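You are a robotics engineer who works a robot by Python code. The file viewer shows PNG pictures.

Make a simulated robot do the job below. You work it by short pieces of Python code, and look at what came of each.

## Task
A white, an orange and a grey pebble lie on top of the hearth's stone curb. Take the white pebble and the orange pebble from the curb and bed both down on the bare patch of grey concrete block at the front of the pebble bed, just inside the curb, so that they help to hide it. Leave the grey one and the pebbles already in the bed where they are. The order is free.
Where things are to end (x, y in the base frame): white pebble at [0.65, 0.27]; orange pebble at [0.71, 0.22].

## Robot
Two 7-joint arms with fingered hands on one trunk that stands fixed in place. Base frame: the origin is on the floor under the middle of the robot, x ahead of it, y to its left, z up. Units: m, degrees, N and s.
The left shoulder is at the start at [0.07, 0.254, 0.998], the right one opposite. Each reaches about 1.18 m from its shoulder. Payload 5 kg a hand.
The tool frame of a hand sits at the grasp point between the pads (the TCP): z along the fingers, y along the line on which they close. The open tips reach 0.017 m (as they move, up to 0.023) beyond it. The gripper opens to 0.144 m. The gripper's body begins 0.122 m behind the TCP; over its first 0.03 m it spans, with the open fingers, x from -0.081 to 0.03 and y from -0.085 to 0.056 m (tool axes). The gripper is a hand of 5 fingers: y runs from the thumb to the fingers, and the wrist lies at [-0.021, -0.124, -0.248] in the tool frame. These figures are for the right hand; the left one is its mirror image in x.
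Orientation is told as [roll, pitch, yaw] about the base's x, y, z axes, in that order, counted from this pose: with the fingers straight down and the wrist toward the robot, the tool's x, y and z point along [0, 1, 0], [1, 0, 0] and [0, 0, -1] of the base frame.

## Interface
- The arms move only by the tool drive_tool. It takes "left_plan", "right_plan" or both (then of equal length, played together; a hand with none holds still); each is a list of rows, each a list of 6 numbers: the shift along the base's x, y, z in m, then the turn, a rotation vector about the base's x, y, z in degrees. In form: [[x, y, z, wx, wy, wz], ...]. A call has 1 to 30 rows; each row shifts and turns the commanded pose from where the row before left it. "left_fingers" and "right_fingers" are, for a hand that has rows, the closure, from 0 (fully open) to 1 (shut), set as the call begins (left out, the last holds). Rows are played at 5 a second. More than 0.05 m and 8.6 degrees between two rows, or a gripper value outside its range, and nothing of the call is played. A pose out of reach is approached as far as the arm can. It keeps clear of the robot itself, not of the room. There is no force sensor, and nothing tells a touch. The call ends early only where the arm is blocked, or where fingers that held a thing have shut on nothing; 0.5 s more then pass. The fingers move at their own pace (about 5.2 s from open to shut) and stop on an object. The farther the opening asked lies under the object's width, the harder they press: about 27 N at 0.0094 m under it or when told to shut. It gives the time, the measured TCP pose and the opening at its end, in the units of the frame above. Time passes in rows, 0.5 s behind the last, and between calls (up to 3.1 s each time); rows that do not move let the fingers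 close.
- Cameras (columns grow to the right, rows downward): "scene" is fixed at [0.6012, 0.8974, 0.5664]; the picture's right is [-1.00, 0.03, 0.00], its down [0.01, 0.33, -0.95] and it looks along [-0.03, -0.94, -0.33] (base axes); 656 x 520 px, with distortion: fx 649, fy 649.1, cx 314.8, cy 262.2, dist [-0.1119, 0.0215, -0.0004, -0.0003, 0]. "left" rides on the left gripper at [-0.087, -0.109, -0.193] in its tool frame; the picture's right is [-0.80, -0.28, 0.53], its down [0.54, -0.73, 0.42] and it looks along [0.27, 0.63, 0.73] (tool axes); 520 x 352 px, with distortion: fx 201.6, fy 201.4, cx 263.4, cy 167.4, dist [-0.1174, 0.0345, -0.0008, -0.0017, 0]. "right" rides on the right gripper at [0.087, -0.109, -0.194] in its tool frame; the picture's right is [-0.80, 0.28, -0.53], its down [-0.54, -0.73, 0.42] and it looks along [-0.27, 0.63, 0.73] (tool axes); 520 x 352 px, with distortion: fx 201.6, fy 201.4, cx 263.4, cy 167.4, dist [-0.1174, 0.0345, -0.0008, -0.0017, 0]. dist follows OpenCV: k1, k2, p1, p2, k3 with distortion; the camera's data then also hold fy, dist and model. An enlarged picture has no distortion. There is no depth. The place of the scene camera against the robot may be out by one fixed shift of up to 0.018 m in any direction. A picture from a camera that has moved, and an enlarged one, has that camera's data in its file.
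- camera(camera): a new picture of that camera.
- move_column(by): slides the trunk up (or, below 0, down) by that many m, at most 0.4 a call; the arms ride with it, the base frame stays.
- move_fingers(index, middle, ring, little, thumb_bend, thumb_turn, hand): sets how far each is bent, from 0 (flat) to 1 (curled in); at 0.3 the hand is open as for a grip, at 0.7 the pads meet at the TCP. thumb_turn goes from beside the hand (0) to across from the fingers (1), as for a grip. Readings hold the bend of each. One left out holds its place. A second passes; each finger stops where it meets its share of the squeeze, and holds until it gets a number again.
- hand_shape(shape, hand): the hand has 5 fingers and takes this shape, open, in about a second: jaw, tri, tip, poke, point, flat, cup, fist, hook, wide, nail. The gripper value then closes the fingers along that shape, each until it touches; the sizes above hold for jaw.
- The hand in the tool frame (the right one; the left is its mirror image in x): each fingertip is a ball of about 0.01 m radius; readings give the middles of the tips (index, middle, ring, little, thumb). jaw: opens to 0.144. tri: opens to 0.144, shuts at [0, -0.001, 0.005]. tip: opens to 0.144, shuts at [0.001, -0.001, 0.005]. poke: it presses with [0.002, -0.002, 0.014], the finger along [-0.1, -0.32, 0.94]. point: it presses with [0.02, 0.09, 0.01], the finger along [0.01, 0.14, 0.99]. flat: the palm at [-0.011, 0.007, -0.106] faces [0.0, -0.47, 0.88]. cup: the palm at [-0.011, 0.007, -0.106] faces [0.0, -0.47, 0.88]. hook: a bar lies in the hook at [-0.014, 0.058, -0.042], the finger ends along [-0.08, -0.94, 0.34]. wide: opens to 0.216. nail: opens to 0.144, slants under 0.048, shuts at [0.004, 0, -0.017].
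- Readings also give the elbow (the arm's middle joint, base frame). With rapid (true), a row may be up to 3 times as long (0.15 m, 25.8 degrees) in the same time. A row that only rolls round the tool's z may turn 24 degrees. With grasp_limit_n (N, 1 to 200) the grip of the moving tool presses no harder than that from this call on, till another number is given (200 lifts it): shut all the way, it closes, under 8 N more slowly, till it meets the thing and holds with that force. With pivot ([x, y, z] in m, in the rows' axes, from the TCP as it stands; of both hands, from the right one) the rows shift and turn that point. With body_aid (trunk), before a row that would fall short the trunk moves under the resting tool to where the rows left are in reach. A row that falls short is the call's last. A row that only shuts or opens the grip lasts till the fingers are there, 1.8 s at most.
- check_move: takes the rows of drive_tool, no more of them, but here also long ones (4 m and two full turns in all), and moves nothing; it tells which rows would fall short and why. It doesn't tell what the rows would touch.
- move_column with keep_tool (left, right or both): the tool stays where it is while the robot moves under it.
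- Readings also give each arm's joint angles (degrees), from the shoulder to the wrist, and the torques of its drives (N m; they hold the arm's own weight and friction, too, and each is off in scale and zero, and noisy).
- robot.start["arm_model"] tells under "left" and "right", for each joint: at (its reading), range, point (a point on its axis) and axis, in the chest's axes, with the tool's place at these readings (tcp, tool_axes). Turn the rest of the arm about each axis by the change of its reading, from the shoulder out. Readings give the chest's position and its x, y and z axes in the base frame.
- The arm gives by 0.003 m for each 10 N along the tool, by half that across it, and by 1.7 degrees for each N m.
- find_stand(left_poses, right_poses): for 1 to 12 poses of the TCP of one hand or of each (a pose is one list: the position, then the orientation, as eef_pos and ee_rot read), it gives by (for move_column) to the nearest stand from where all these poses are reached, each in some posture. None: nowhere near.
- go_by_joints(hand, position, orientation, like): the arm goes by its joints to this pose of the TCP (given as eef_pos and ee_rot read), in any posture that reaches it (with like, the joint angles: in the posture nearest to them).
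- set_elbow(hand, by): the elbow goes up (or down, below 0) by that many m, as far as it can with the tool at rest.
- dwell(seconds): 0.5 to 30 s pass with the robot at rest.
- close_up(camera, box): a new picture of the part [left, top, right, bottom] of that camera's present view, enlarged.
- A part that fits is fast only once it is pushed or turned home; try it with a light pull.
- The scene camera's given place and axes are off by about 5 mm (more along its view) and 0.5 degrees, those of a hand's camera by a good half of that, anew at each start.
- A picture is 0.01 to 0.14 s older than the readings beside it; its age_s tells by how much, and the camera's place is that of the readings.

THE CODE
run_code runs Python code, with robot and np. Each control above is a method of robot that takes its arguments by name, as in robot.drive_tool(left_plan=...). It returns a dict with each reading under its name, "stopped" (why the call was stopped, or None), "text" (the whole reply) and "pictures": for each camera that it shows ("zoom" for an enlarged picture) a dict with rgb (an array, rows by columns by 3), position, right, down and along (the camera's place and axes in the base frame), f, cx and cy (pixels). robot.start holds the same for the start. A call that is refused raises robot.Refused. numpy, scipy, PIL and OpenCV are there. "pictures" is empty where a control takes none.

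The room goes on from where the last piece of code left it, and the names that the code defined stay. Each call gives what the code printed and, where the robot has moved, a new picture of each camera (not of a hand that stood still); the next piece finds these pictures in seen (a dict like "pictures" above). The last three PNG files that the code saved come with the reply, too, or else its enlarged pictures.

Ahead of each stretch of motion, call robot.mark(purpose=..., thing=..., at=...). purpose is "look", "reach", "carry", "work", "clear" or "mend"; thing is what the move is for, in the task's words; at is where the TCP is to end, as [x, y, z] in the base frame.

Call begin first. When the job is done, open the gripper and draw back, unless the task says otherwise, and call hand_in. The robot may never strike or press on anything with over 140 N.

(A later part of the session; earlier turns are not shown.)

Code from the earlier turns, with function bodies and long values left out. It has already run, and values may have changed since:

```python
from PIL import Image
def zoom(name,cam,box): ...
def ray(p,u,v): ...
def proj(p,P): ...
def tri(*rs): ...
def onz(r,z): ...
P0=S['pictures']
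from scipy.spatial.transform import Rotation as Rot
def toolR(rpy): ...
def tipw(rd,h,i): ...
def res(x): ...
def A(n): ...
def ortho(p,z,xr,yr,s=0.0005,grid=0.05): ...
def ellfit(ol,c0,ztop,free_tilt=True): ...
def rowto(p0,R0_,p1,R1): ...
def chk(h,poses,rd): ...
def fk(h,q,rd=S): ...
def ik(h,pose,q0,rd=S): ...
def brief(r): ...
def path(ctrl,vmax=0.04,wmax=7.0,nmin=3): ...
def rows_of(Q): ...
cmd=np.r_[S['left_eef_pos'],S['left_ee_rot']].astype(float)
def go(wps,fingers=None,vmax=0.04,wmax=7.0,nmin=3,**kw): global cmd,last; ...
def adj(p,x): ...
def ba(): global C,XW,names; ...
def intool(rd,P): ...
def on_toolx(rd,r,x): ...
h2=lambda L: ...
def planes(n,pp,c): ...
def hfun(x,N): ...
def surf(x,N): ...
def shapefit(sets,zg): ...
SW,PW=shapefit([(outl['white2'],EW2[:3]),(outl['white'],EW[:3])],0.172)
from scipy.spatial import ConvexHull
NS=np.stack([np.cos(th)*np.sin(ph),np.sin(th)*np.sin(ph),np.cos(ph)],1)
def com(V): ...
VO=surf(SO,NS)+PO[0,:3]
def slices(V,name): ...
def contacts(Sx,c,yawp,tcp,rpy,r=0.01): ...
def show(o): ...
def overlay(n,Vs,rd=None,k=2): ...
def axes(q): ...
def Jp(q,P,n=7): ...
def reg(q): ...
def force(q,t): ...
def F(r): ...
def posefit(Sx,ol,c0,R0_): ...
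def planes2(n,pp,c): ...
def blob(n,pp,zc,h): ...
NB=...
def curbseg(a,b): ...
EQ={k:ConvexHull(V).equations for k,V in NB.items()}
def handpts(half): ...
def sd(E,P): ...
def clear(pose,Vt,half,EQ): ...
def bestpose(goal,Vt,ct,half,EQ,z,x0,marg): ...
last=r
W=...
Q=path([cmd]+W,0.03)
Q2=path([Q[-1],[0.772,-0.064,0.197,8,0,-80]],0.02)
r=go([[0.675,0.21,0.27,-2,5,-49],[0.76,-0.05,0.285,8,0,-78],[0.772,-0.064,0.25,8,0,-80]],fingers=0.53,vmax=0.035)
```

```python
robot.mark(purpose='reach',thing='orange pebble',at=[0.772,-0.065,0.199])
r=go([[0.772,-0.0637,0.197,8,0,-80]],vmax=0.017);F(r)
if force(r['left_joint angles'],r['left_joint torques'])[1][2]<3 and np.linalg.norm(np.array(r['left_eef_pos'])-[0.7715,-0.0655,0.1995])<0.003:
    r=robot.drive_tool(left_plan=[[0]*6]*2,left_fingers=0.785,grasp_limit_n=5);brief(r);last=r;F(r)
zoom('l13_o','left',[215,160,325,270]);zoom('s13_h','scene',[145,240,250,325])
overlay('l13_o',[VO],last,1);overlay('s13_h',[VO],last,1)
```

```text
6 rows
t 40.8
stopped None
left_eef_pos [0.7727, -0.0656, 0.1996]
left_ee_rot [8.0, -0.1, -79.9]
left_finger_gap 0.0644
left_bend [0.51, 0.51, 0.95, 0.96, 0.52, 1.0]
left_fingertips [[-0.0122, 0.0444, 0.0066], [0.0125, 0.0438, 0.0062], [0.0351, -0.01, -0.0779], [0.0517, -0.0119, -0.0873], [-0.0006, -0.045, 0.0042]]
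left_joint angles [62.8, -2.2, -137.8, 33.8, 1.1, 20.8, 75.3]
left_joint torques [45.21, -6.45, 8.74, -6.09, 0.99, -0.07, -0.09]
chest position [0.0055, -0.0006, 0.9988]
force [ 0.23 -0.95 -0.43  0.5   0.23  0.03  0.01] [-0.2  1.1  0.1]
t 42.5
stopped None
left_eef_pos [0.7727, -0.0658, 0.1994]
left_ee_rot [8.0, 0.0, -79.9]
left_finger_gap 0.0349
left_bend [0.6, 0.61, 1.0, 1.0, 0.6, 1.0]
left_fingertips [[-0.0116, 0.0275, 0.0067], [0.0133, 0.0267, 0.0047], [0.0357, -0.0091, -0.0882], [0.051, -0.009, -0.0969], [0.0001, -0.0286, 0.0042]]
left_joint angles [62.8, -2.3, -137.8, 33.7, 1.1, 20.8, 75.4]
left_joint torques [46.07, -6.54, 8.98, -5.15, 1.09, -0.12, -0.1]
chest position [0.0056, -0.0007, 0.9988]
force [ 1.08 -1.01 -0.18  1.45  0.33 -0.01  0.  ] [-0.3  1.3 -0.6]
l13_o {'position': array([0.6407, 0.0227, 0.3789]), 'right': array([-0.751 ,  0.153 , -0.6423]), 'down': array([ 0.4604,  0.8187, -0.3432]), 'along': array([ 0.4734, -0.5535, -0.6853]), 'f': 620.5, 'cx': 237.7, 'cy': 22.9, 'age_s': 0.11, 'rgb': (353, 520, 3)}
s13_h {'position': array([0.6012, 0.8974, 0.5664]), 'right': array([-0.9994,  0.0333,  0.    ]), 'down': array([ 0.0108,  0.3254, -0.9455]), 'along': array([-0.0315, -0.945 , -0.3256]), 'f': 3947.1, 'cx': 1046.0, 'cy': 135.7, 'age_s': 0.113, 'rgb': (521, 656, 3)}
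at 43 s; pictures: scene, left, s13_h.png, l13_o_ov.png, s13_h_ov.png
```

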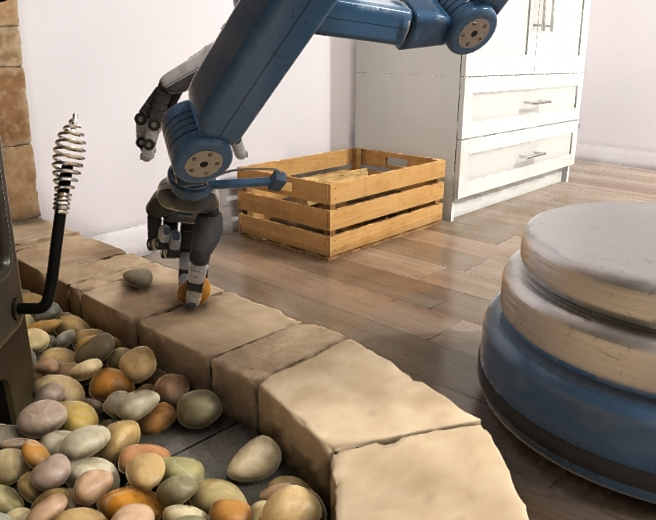

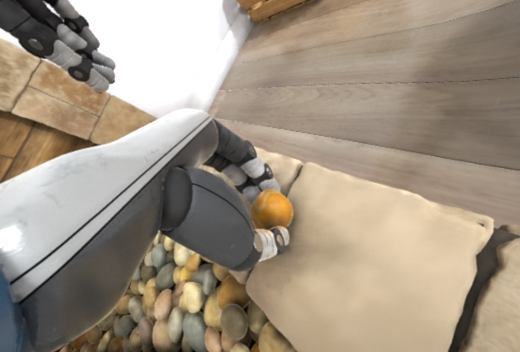

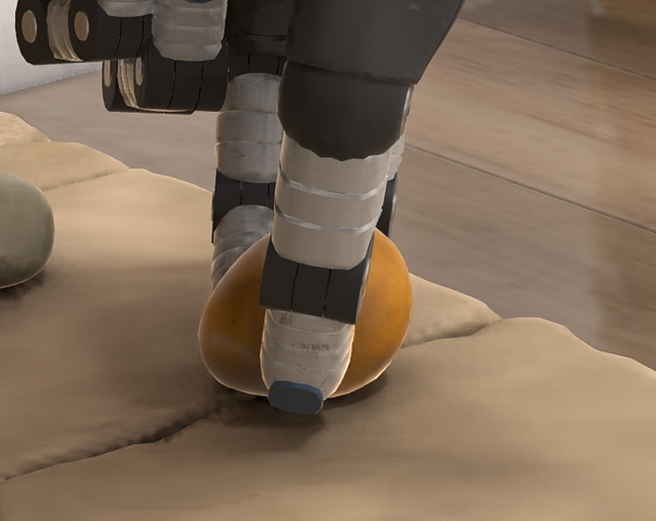

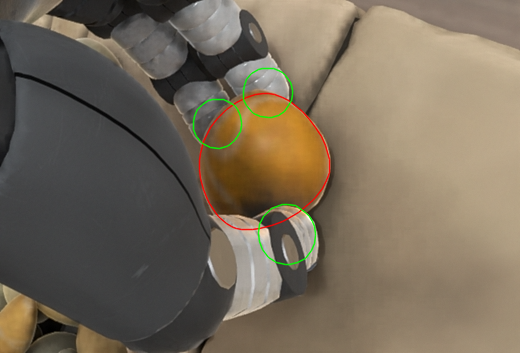

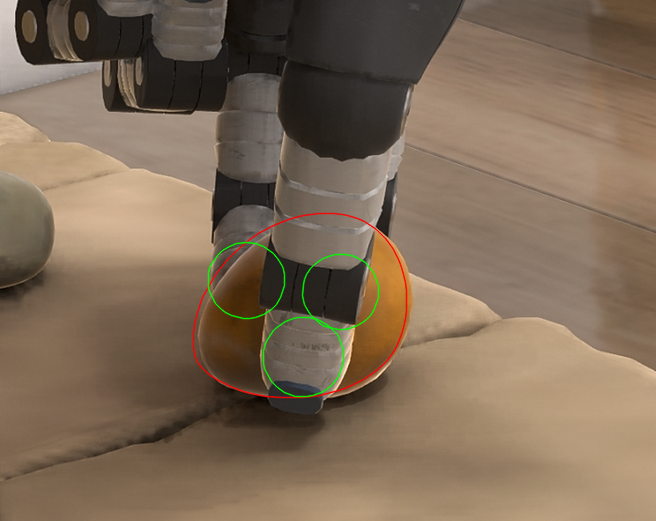

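```python
RD13=last
cW,RW=posefit(SW,[('s12_w',[(287,360),(294,331),(320,293),(355,254),(388,234),(412,229),(440,238),(464,264),(476,300),(470,331),(448,362),(412,384),(365,394),(325,394),(298,383),(288,368)]),('l11_w',[(187,162),(200,144),(218,130),(235,124),(244,126)])],np.array([0.657,0.273,0.12]),Rot.from_euler('z',-88,degrees=True).as_matrix())
VWf=surf(SW,NS[::6])@RW.T+cW;print('white com',com(VWf)[0],VWf.min(0))
EQ2=dict(EQ);EQ2['white']=ConvexHull(VWf[::5]).equations
robot.mark(purpose='carry',thing='orange pebble',at=[0.713,0.224,0.126])
r=go([[0.772,-0.063,0.218,8,0,-80],[0.769,-0.056,0.232,8,0,-79]],vmax=0.011);F(r)
zoom('l14_o','left',[215,160,325,270]);zoom('s14_h','scene',[145,230,250,315])
VOt=intool(RD13,VO[::16]+[-0.001,0,0]);cot=com(VOt)[0]
Vn=VOt@toolR(last['left_ee_rot']).T+last['left_eef_pos']
overlay('l14_o',[Vn],last,1);overlay('s14_h',[Vn],last,1)
for m in(0.005,0.007): bestpose(np.array([0.71,0.22]),VOt,cot,0.0335,EQ2,0.126,[715,222,4,4,-3],m)
```

```text
fit 11.043491810899534 [0.6576 0.2746 0.1203] [10.5  8.8  6.1]
white com [0.6570252  0.27303181 0.12081106] [0.62871948 0.24054985 0.10199183]
6 rows
t 44.5
stopped None
left_eef_pos [0.7684, -0.0578, 0.234]
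left_ee_rot [8.1, 0.0, -78.8]
left_finger_gap 0.0347
left_bend [0.6, 0.61, 1.0, 1.0, 0.6, 1.0]
left_fingertips [[-0.0116, 0.0275, 0.0067], [0.0133, 0.0267, 0.0047], [0.036, -0.0082, -0.0895], [0.0521, -0.0077, -0.0982], [0.0001, -0.0286, 0.0042]]
left_joint angles [67.6, 3.3, -133.1, 46.5, -13.5, 14.9, 87.3]
left_joint torques [47.62, -4.85, 12.01, -4.15, 0.79, -0.49, -0.28]
chest position [0.0061, -0.0011, 0.9994]
force [ 2.03 -1.02 -0.12  0.22  0.28  0.1  -0.18] [ 0.5  0.3 -2.9]
l14_o {'position': array([0.6351, 0.0286, 0.4134]), 'right': array([-0.7545,  0.1413, -0.6409]), 'down': array([ 0.4445,  0.8284, -0.3406]), 'along': array([ 0.4829, -0.5419, -0.6879]), 'f': 620.5, 'cx': 237.7, 'cy': 22.9, 'age_s': 0.09, 'rgb': (353, 520, 3)}
s14_h {'position': array([0.6012, 0.8974, 0.5664]), 'right': array([-0.9994,  0.0333,  0.    ]), 'down': array([ 0.0108,  0.3254, -0.9455]), 'along': array([-0.0315, -0.945 , -0.3256]), 'f': 3943.1, 'cx': 1045.0, 'cy': 197.2, 'age_s': 0.092, 'rgb': (521, 656, 3)}
[ 0.7142  0.2249  0.126   3.3307  4.7853 -4.2048] com [0.7139 0.224  0.1242] {'salmon': (0.00485, 0.02739), 'green': (0.00473, 0.00608), 'or': (0.00504, 0.04337), 'curb1': (0.00495, 0.03895), 'curb2': (0.01017, 0.03413), 'white': (0.0118, 0.02731)}
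[ 0.7135  0.2284  0.126   3.6025  3.9203 -8.276 ] com [0.7131 0.2275 0.1242] {'salmon': (0.00469, 0.02619), 'green': (0.00503, 0.00882), 'or': (0.00664, 0.04687), 'curb1': (0.0069, 0.03932), 'curb2': (0.0138, 0.03573), 'white': (0.00723, 0.0251)}
at 44 s; pictures: scene, left, s14_h.png, l14_o_ov.png, s14_h_ov.png
```

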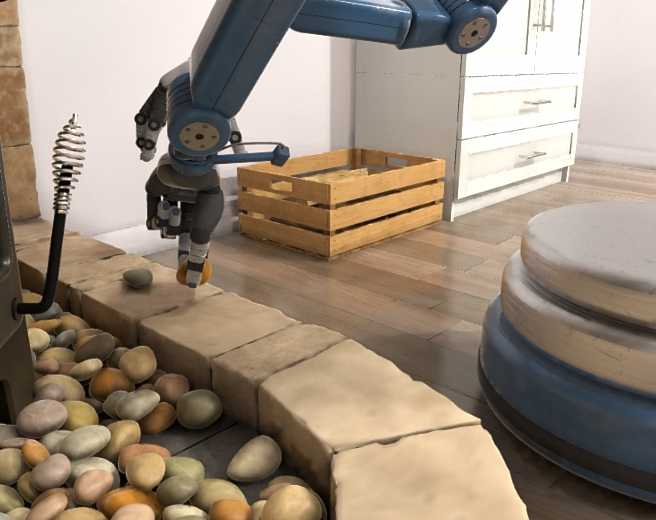

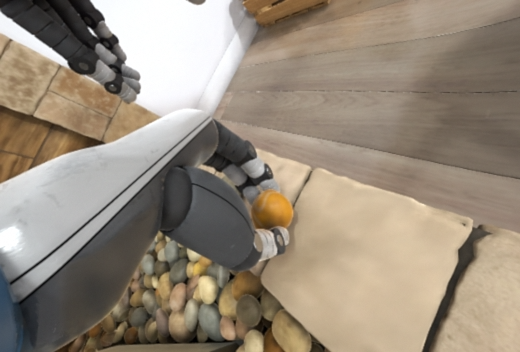

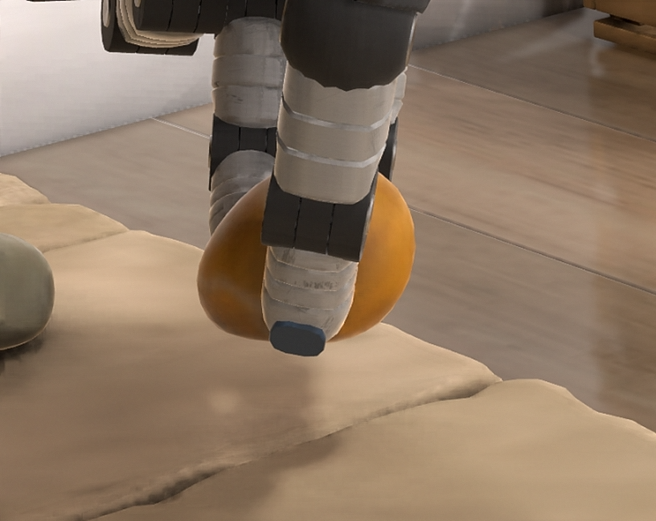

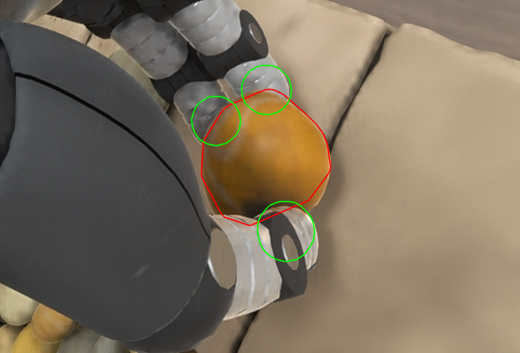

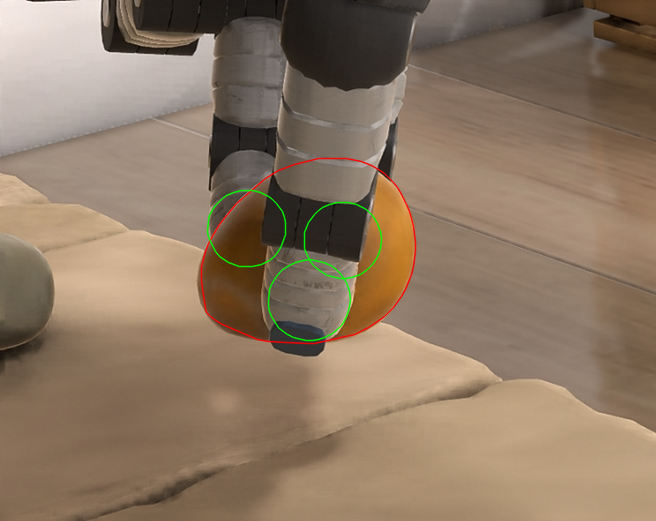

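```python
robot.mark(purpose='carry',thing='orange pebble',at=[0.713,0.226,0.126])
W=[[0.745,-0.005,0.26,8,0,-66],[0.712,0.205,0.255,5,3,-12],[0.7145,0.228,0.205,5,3,-6]]
Q=path([cmd]+W,0.027,6);t=robot.check_move(left_plan=rows_of(Q)+rows_of(path([Q[-1],[0.7145,0.228,0.123,5,3,-6]],0.02)))['text'];print(t)
if t.startswith('every'):
    r=go(W,vmax=0.027,wmax=6);F(r)
    zoom('l15_o','left',[195,130,375,300]);zoom('s15_h','scene',[110,300,330,510])
    Vn=VOt@toolR(last['left_ee_rot']).T+last['left_eef_pos']
    overlay('l15_o',[Vn,VWf,NB['green'],NB['or'],NB['salmon'],NB['curb1'][1::2]],last);overlay('s15_h',[Vn,VWf,NB['green'],NB['or'],NB['salmon']],last)
```

```text
every row is in reach
left fingertips at the last pose, as now bent (base frame): [[0.74, 0.213, 0.117], [0.742, 0.237, 0.12], [0.714, 0.255, 0.218], [0.716, 0.27, 0.228], [0.686, 0.23, 0.123]]
15 rows
t 48.5
stopped None
left_eef_pos [0.7143, 0.226, 0.2077]
left_ee_rot [5.4, 3.3, -6.1]
left_finger_gap 0.0336
left_bend [0.6, 0.61, 1.0, 1.0, 0.61, 1.0]
left_fingertips [[-0.0117, 0.028, 0.0061], [0.0133, 0.0267, 0.0047], [0.0355, -0.0071, -0.0908], [0.0515, -0.0086, -0.0989], [0.0001, -0.0286, 0.0042]]
left_joint angles [62.1, 31.1, -119.7, 75.9, 17.0, -38.5, 93.6]
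left_joint torques [41.2, 3.13, 13.85, 2.29, -1.19, -0.82, -0.16]
chest position [0.006, -0.0006, 0.9996]
force [ 2.36 -0.46 -0.41  0.17  0.13 -0.19 -0.06] [ 2.2 -0.7 -5. ]
l15_o {'position': array([0.6057, 0.1328, 0.3974]), 'right': array([-0.3958, -0.7045, -0.5891]), 'down': array([-0.6787,  0.6566, -0.3291]), 'along': array([ 0.6187,  0.2696, -0.738 ]), 'f': 388.2, 'cx': 212.6, 'cy': 74.9, 'age_s': 0.099, 'rgb': (353, 520, 3)}
s15_h {'position': array([0.6012, 0.8974, 0.5664]), 'right': array([-0.9994,  0.0333,  0.    ]), 'down': array([ 0.0108,  0.3254, -0.9455]), 'along': array([-0.0315, -0.945 , -0.3256]), 'f': 1557.2, 'cx': 562.0, 'cy': -90.8, 'age_s': 0.101, 'rgb': (521, 656, 3)}
at 49 s; pictures: scene, left, s15_h.png, l15_o_ov.png, s15_h_ov.png
```

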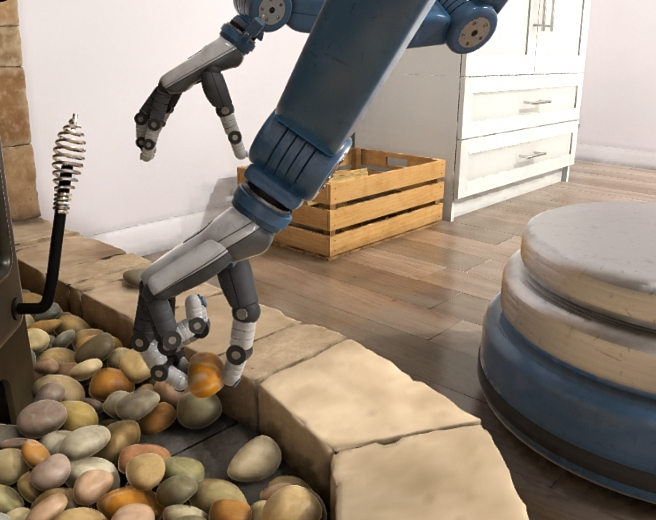

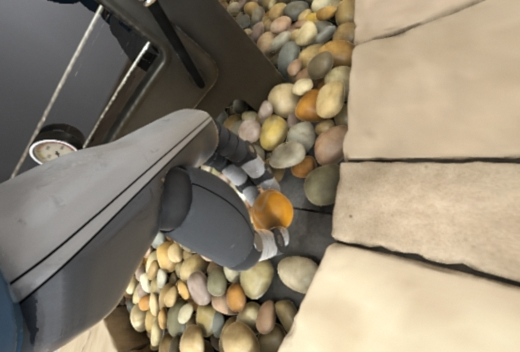

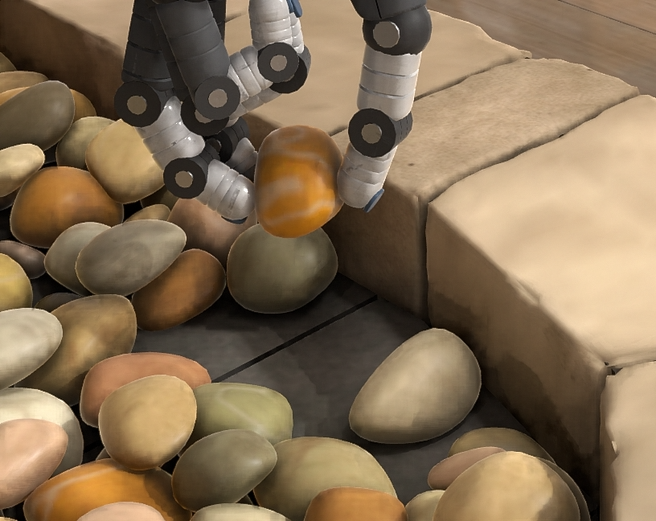

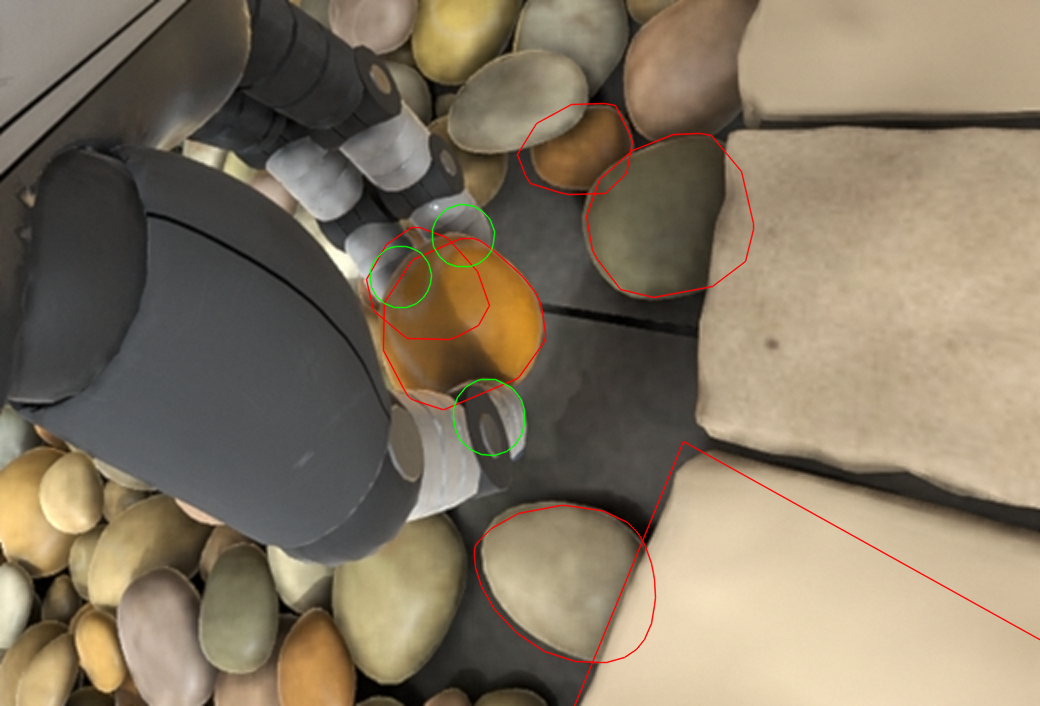

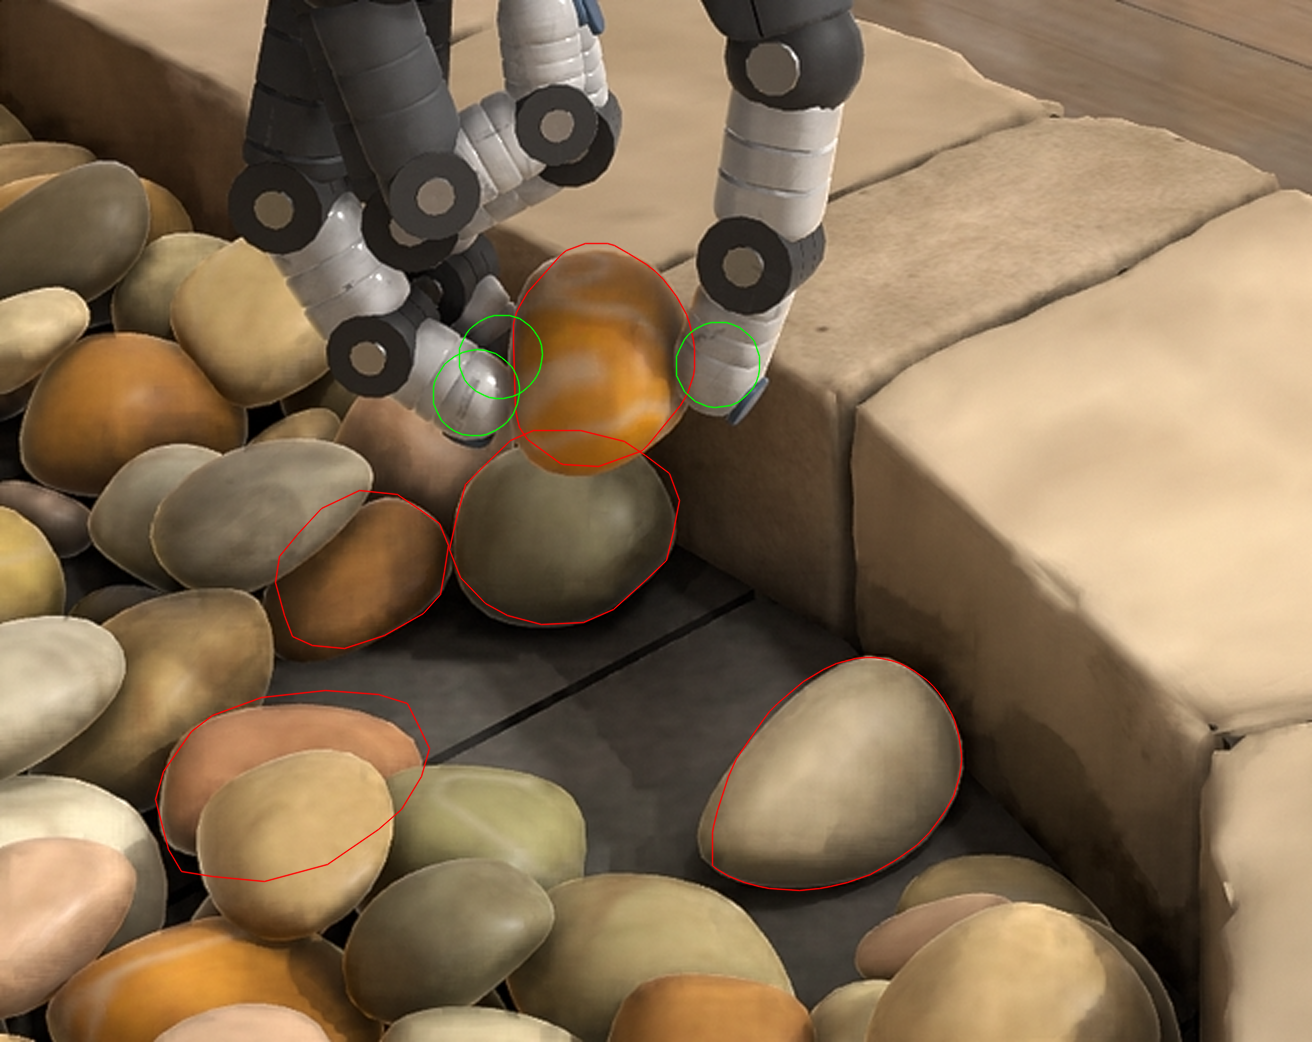

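```python
robot.mark(purpose='carry',thing='orange pebble',at=[0.713,0.227,0.126])
r=go([[0.7138,0.2288,0.1232,5,3,-6]],vmax=0.013);F(r)
zoom('l16_o','left',[195,130,375,300]);zoom('s16_h','scene',[120,350,310,500])
print({k:v for k,v in clear(np.r_[r['left_eef_pos'],r['left_ee_rot']],VOt,0.0345,EQ2).items() if min(v)<0.015})
```

```text
9 rows
t 50.7
stopped None
left_eef_pos [0.7141, 0.2269, 0.1269]
left_ee_rot [5.4, 3.1, -6.2]
left_finger_gap 0.0337
left_bend [0.6, 0.61, 1.0, 1.0, 0.61, 1.0]
left_fingertips [[-0.0123, 0.0265, 0.0062], [0.0133, 0.0267, 0.0047], [0.0355, -0.0071, -0.0908], [0.0515, -0.0086, -0.0989], [0.0001, -0.0286, 0.0042]]
left_joint angles [54.5, 24.8, -118.9, 60.8, 12.9, -31.4, 96.7]
left_joint torques [38.35, 4.24, 10.67, 0.56, -0.86, -0.92, -0.14]
chest position [0.0056, -0.0008, 0.9994]
force [ 0.09  0.79 -1.01 -0.19  0.24 -0.19 -0.04] [ 2.2 -1.1 -2.5]
l16_o {'position': array([0.6037, 0.1337, 0.3162]), 'right': array([-0.3944, -0.7039, -0.5908]), 'down': array([-0.6779,  0.6569, -0.3301]), 'along': array([ 0.6204,  0.2702, -0.7363]), 'f': 388.2, 'cx': 212.6, 'cy': 74.9, 'age_s': 0.095, 'rgb': (353, 520, 3)}
s16_h {'position': array([0.6012, 0.8974, 0.5664]), 'right': array([-0.9994,  0.0333,  0.    ]), 'down': array([ 0.0108,  0.3254, -0.9455]), 'along': array([-0.0315, -0.945 , -0.3256]), 'f': 2167.1, 'cx': 669.6, 'cy': -293.9, 'age_s': 0.097, 'rgb': (521, 656, 3)}
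{'salmon': (0.00407, 0.02632), 'green': (0.0055, 0.0077), 'or': (0.00538, 0.04519), 'curb1': (0.00343, 0.03969), 'curb2': (0.00945, 0.03543), 'white': (0.00873, 0.02626)}
at 51 s; pictures: scene, left, l16_o.png, s16_h.png
```

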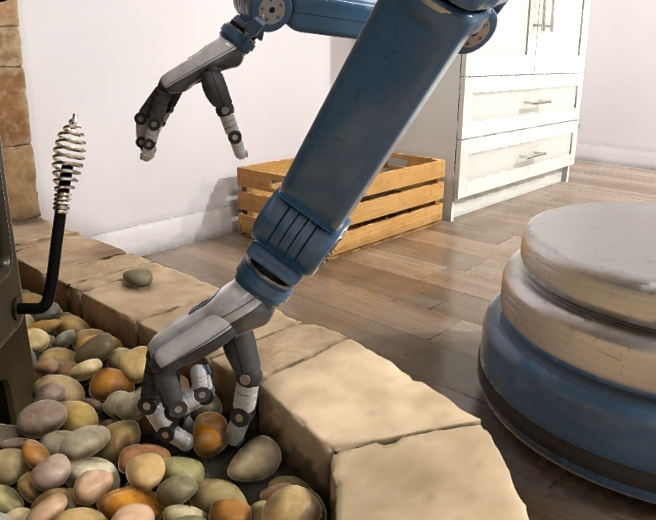

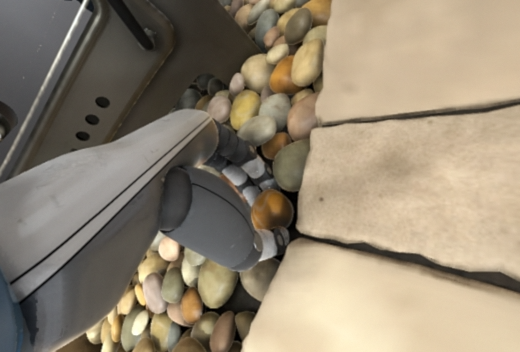

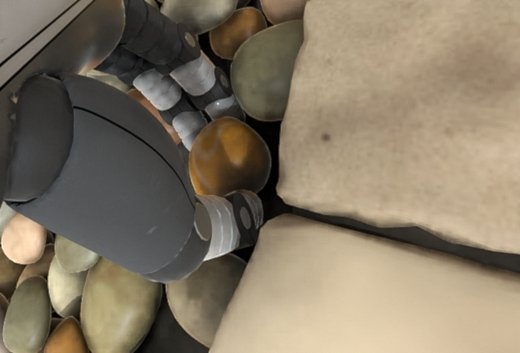

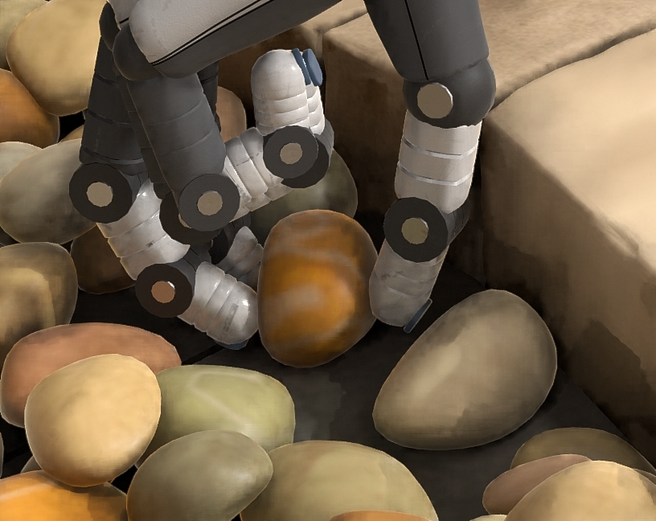

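```python
robot.mark(purpose='clear',thing='orange pebble',at=[0.714,0.227,0.215])
r=robot.drive_tool(left_plan=[[0]*6],left_fingers=0.662);brief(r);last=r;F(r)
zoom('l17_o','left',[195,130,375,300]);zoom('s17_h','scene',[120,350,310,500])
```

```text
t 52.5
stopped None
left_eef_pos [0.715, 0.2268, 0.1257]
left_ee_rot [5.3, 3.1, -6.1]
left_finger_gap 0.0488
left_bend [0.56, 0.57, 0.96, 0.97, 0.57, 1.0]
left_fingertips [[-0.0134, 0.0359, 0.0054], [0.0123, 0.0337, 0.0055], [0.0358, -0.008, -0.0807], [0.0526, -0.0112, -0.0899], [0.0002, -0.0355, 0.0046]]
left_joint angles [54.4, 24.7, -118.8, 60.7, 12.8, -31.4, 96.7]
left_joint torques [38.99, 3.02, 10.94, 0.54, -0.86, -0.77, -0.15]
chest position [0.0058, -0.0008, 0.9993]
force [ 0.74 -0.39 -0.73 -0.24  0.24 -0.04 -0.05] [ 1.4 -0.3 -2.1]
l17_o {'position': array([0.604 , 0.1338, 0.3155]), 'right': array([-0.3946, -0.7038, -0.5908]), 'down': array([-0.6793,  0.6564, -0.3282]), 'along': array([ 0.6188,  0.2718, -0.7371]), 'f': 388.2, 'cx': 212.6, 'cy': 74.9, 'age_s': 0.108, 'rgb': (353, 520, 3)}
s17_h {'position': array([0.6012, 0.8974, 0.5664]), 'right': array([-0.9994,  0.0333,  0.    ]), 'down': array([ 0.0108,  0.3254, -0.9455]), 'along': array([-0.0315, -0.945 , -0.3256]), 'f': 2167.1, 'cx': 669.6, 'cy': -293.9, 'age_s': 0.111, 'rgb': (521, 656, 3)}
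at 52 s; pictures: scene, left, l17_o.png, s17_h.png
```

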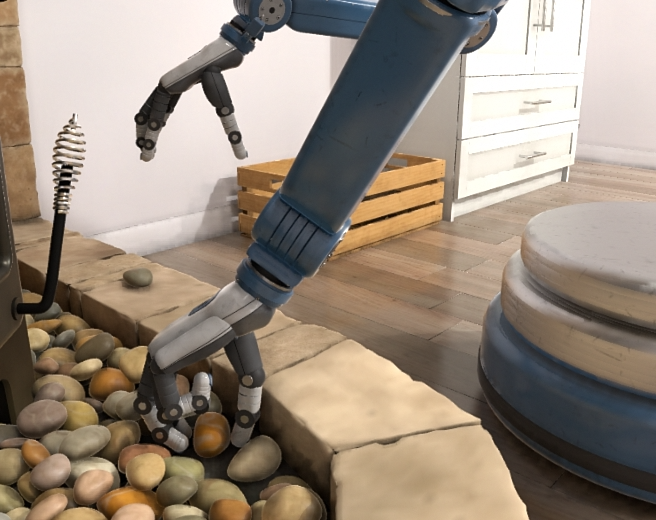

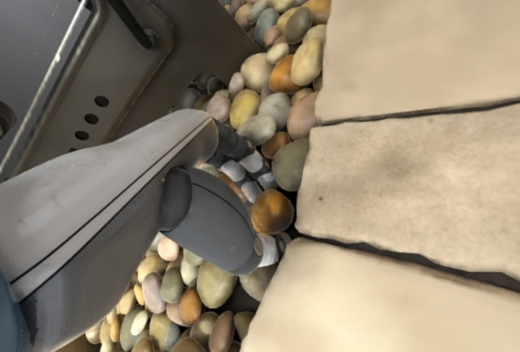

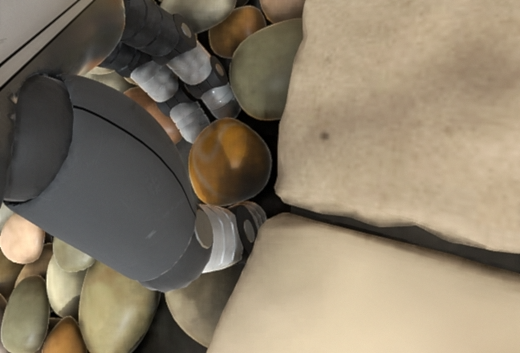

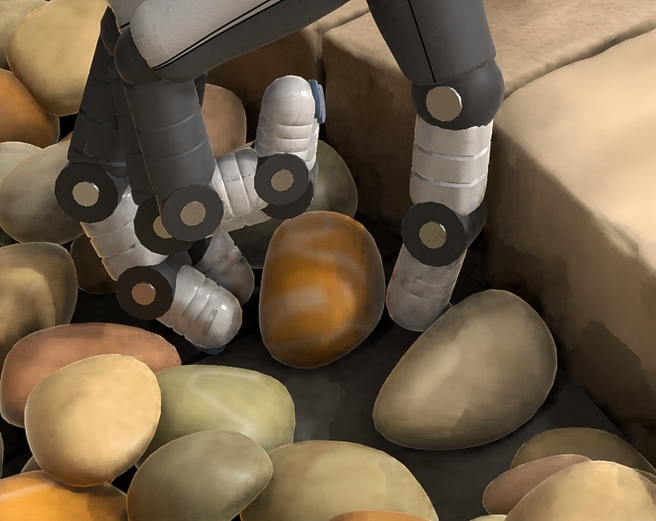

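```python
robot.mark(purpose='clear',thing='orange pebble',at=[0.66,0.29,0.38])
r=go([[0.7138,0.229,0.215,5,3,-6]],vmax=0.025)
r=go([[0.712,0.232,0.30,3,2,-6],[0.66,0.29,0.38,0,0,-6]],fingers=0.0,vmax=0.016)
zoom('l18','left',[290,150,430,280]);zoom('s18','scene',[110,360,350,520])
a=P0['scene']['rgb'];b=robot.camera(camera='scene')['pictures']['scene']['rgb']
d=np.abs(a.astype(int)-b.astype(int)).clip(0,85).astype(np.uint8)*3
Image.fromarray(np.hstack([a[250:,:360],b[250:,:360],d[250:,:360]])).resize((1620,405),Image.LANCZOS).save('cmp.png')
```

```text
7 rows
t 54.4
stopped None
left_eef_pos [0.7144, 0.2269, 0.2178]
left_ee_rot [5.3, 3.1, -6.0]
left_finger_gap 0.0483
left_bend [0.56, 0.56, 0.95, 0.96, 0.57, 1.0]
left_fingertips [[-0.0131, 0.034, 0.0054], [0.0123, 0.0337, 0.0055], [0.0348, -0.01, -0.0783], [0.0516, -0.0112, -0.0882], [0.0002, -0.0355, 0.0046]]
left_joint angles [63.3, 31.9, -120.4, 78.0, 17.2, -39.3, 94.0]
left_joint torques [39.83, 2.61, 13.48, 2.04, -1.19, -0.61, -0.22]
chest position [0.0054, -0.0001, 0.9984]
15 rows
t 57.6
stopped None
left_eef_pos [0.6612, 0.2893, 0.3827]
left_ee_rot [0.1, 0.0, -6.0]
left_finger_gap 0.1424
left_bend [0.3, 0.3, 0.95, 0.96, 0.31, 0.97]
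left_fingertips [[-0.0121, 0.0819, 0.0051], [0.0126, 0.0817, 0.006], [0.0348, -0.01, -0.0783], [0.0516, -0.0112, -0.0882], [0.0007, -0.0831, 0.0029]]
left_joint angles [75.4, 53.3, -120.9, 106.5, 16.1, -42.8, 92.2]
left_joint torques [34.41, 2.76, 16.53, 4.5, -1.32, -0.25, -0.2]
chest position [0.0052, -0.0001, 0.9989]
l18 {'position': array([0.5422, 0.2139, 0.576 ]), 'right': array([-0.366 , -0.761 , -0.5357]), 'down': array([-0.6636,  0.6169, -0.4232]), 'along': array([ 0.6525,  0.2006, -0.7308]), 'f': 495.8, 'cx': -0.2, 'cy': 45.8, 'age_s': 0.115, 'rgb': (353, 520, 3)}
s18 {'position': array([0.6012, 0.8974, 0.5664]), 'right': array([-0.9994,  0.0333,  0.    ]), 'down': array([ 0.0108,  0.3254, -0.9455]), 'along': array([-0.0315, -0.945 , -0.3256]), 'f': 1724.9, 'cx': 560.4, 'cy': -222.9, 'age_s': 0.118, 'rgb': (521, 656, 3)}
at 58 s; pictures: scene, left, l18.png, s18.png, cmp.png
```

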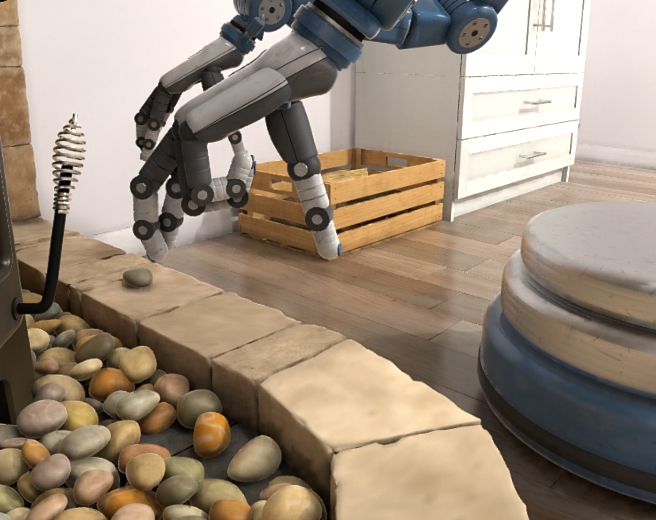

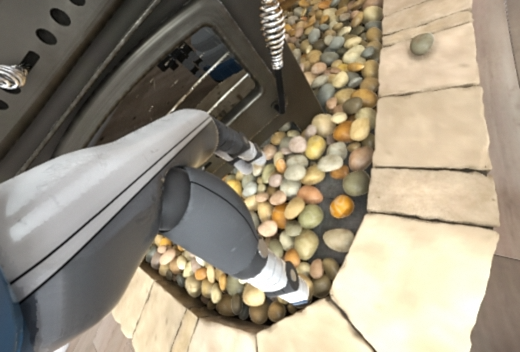

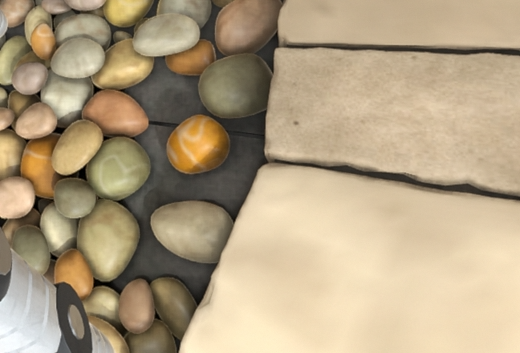

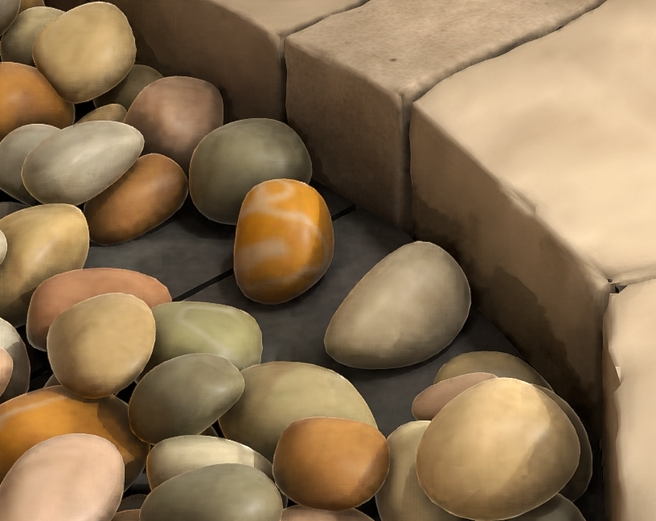

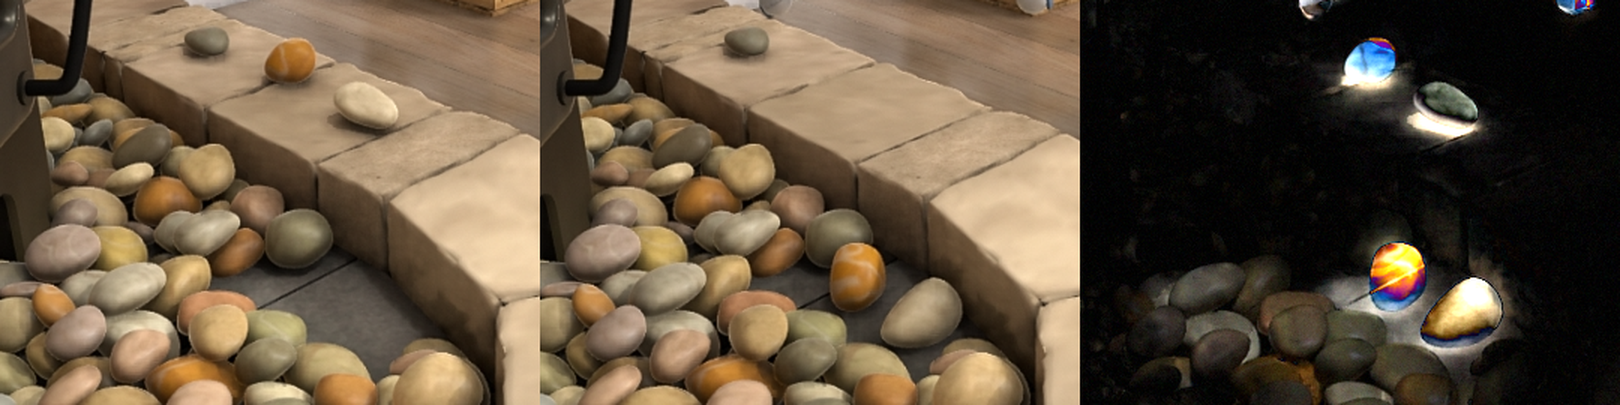

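```python
print('orange',tri(ray(A('s18'),284,241),ray(A('l18'),198,144)))
print('white',tri(ray(A('s18'),399,306),ray(A('l18'),194,232)))
```

```text
orange (array([0.713 , 0.2254, 0.1226]), [0.0003, 0.0003])
white (array([0.6571, 0.2729, 0.1205]), [0.0015, 0.0015])
at 58 s; pictures: none, as the robot has not moved
```

Request:
hand_in()

```text
Handed in.
```

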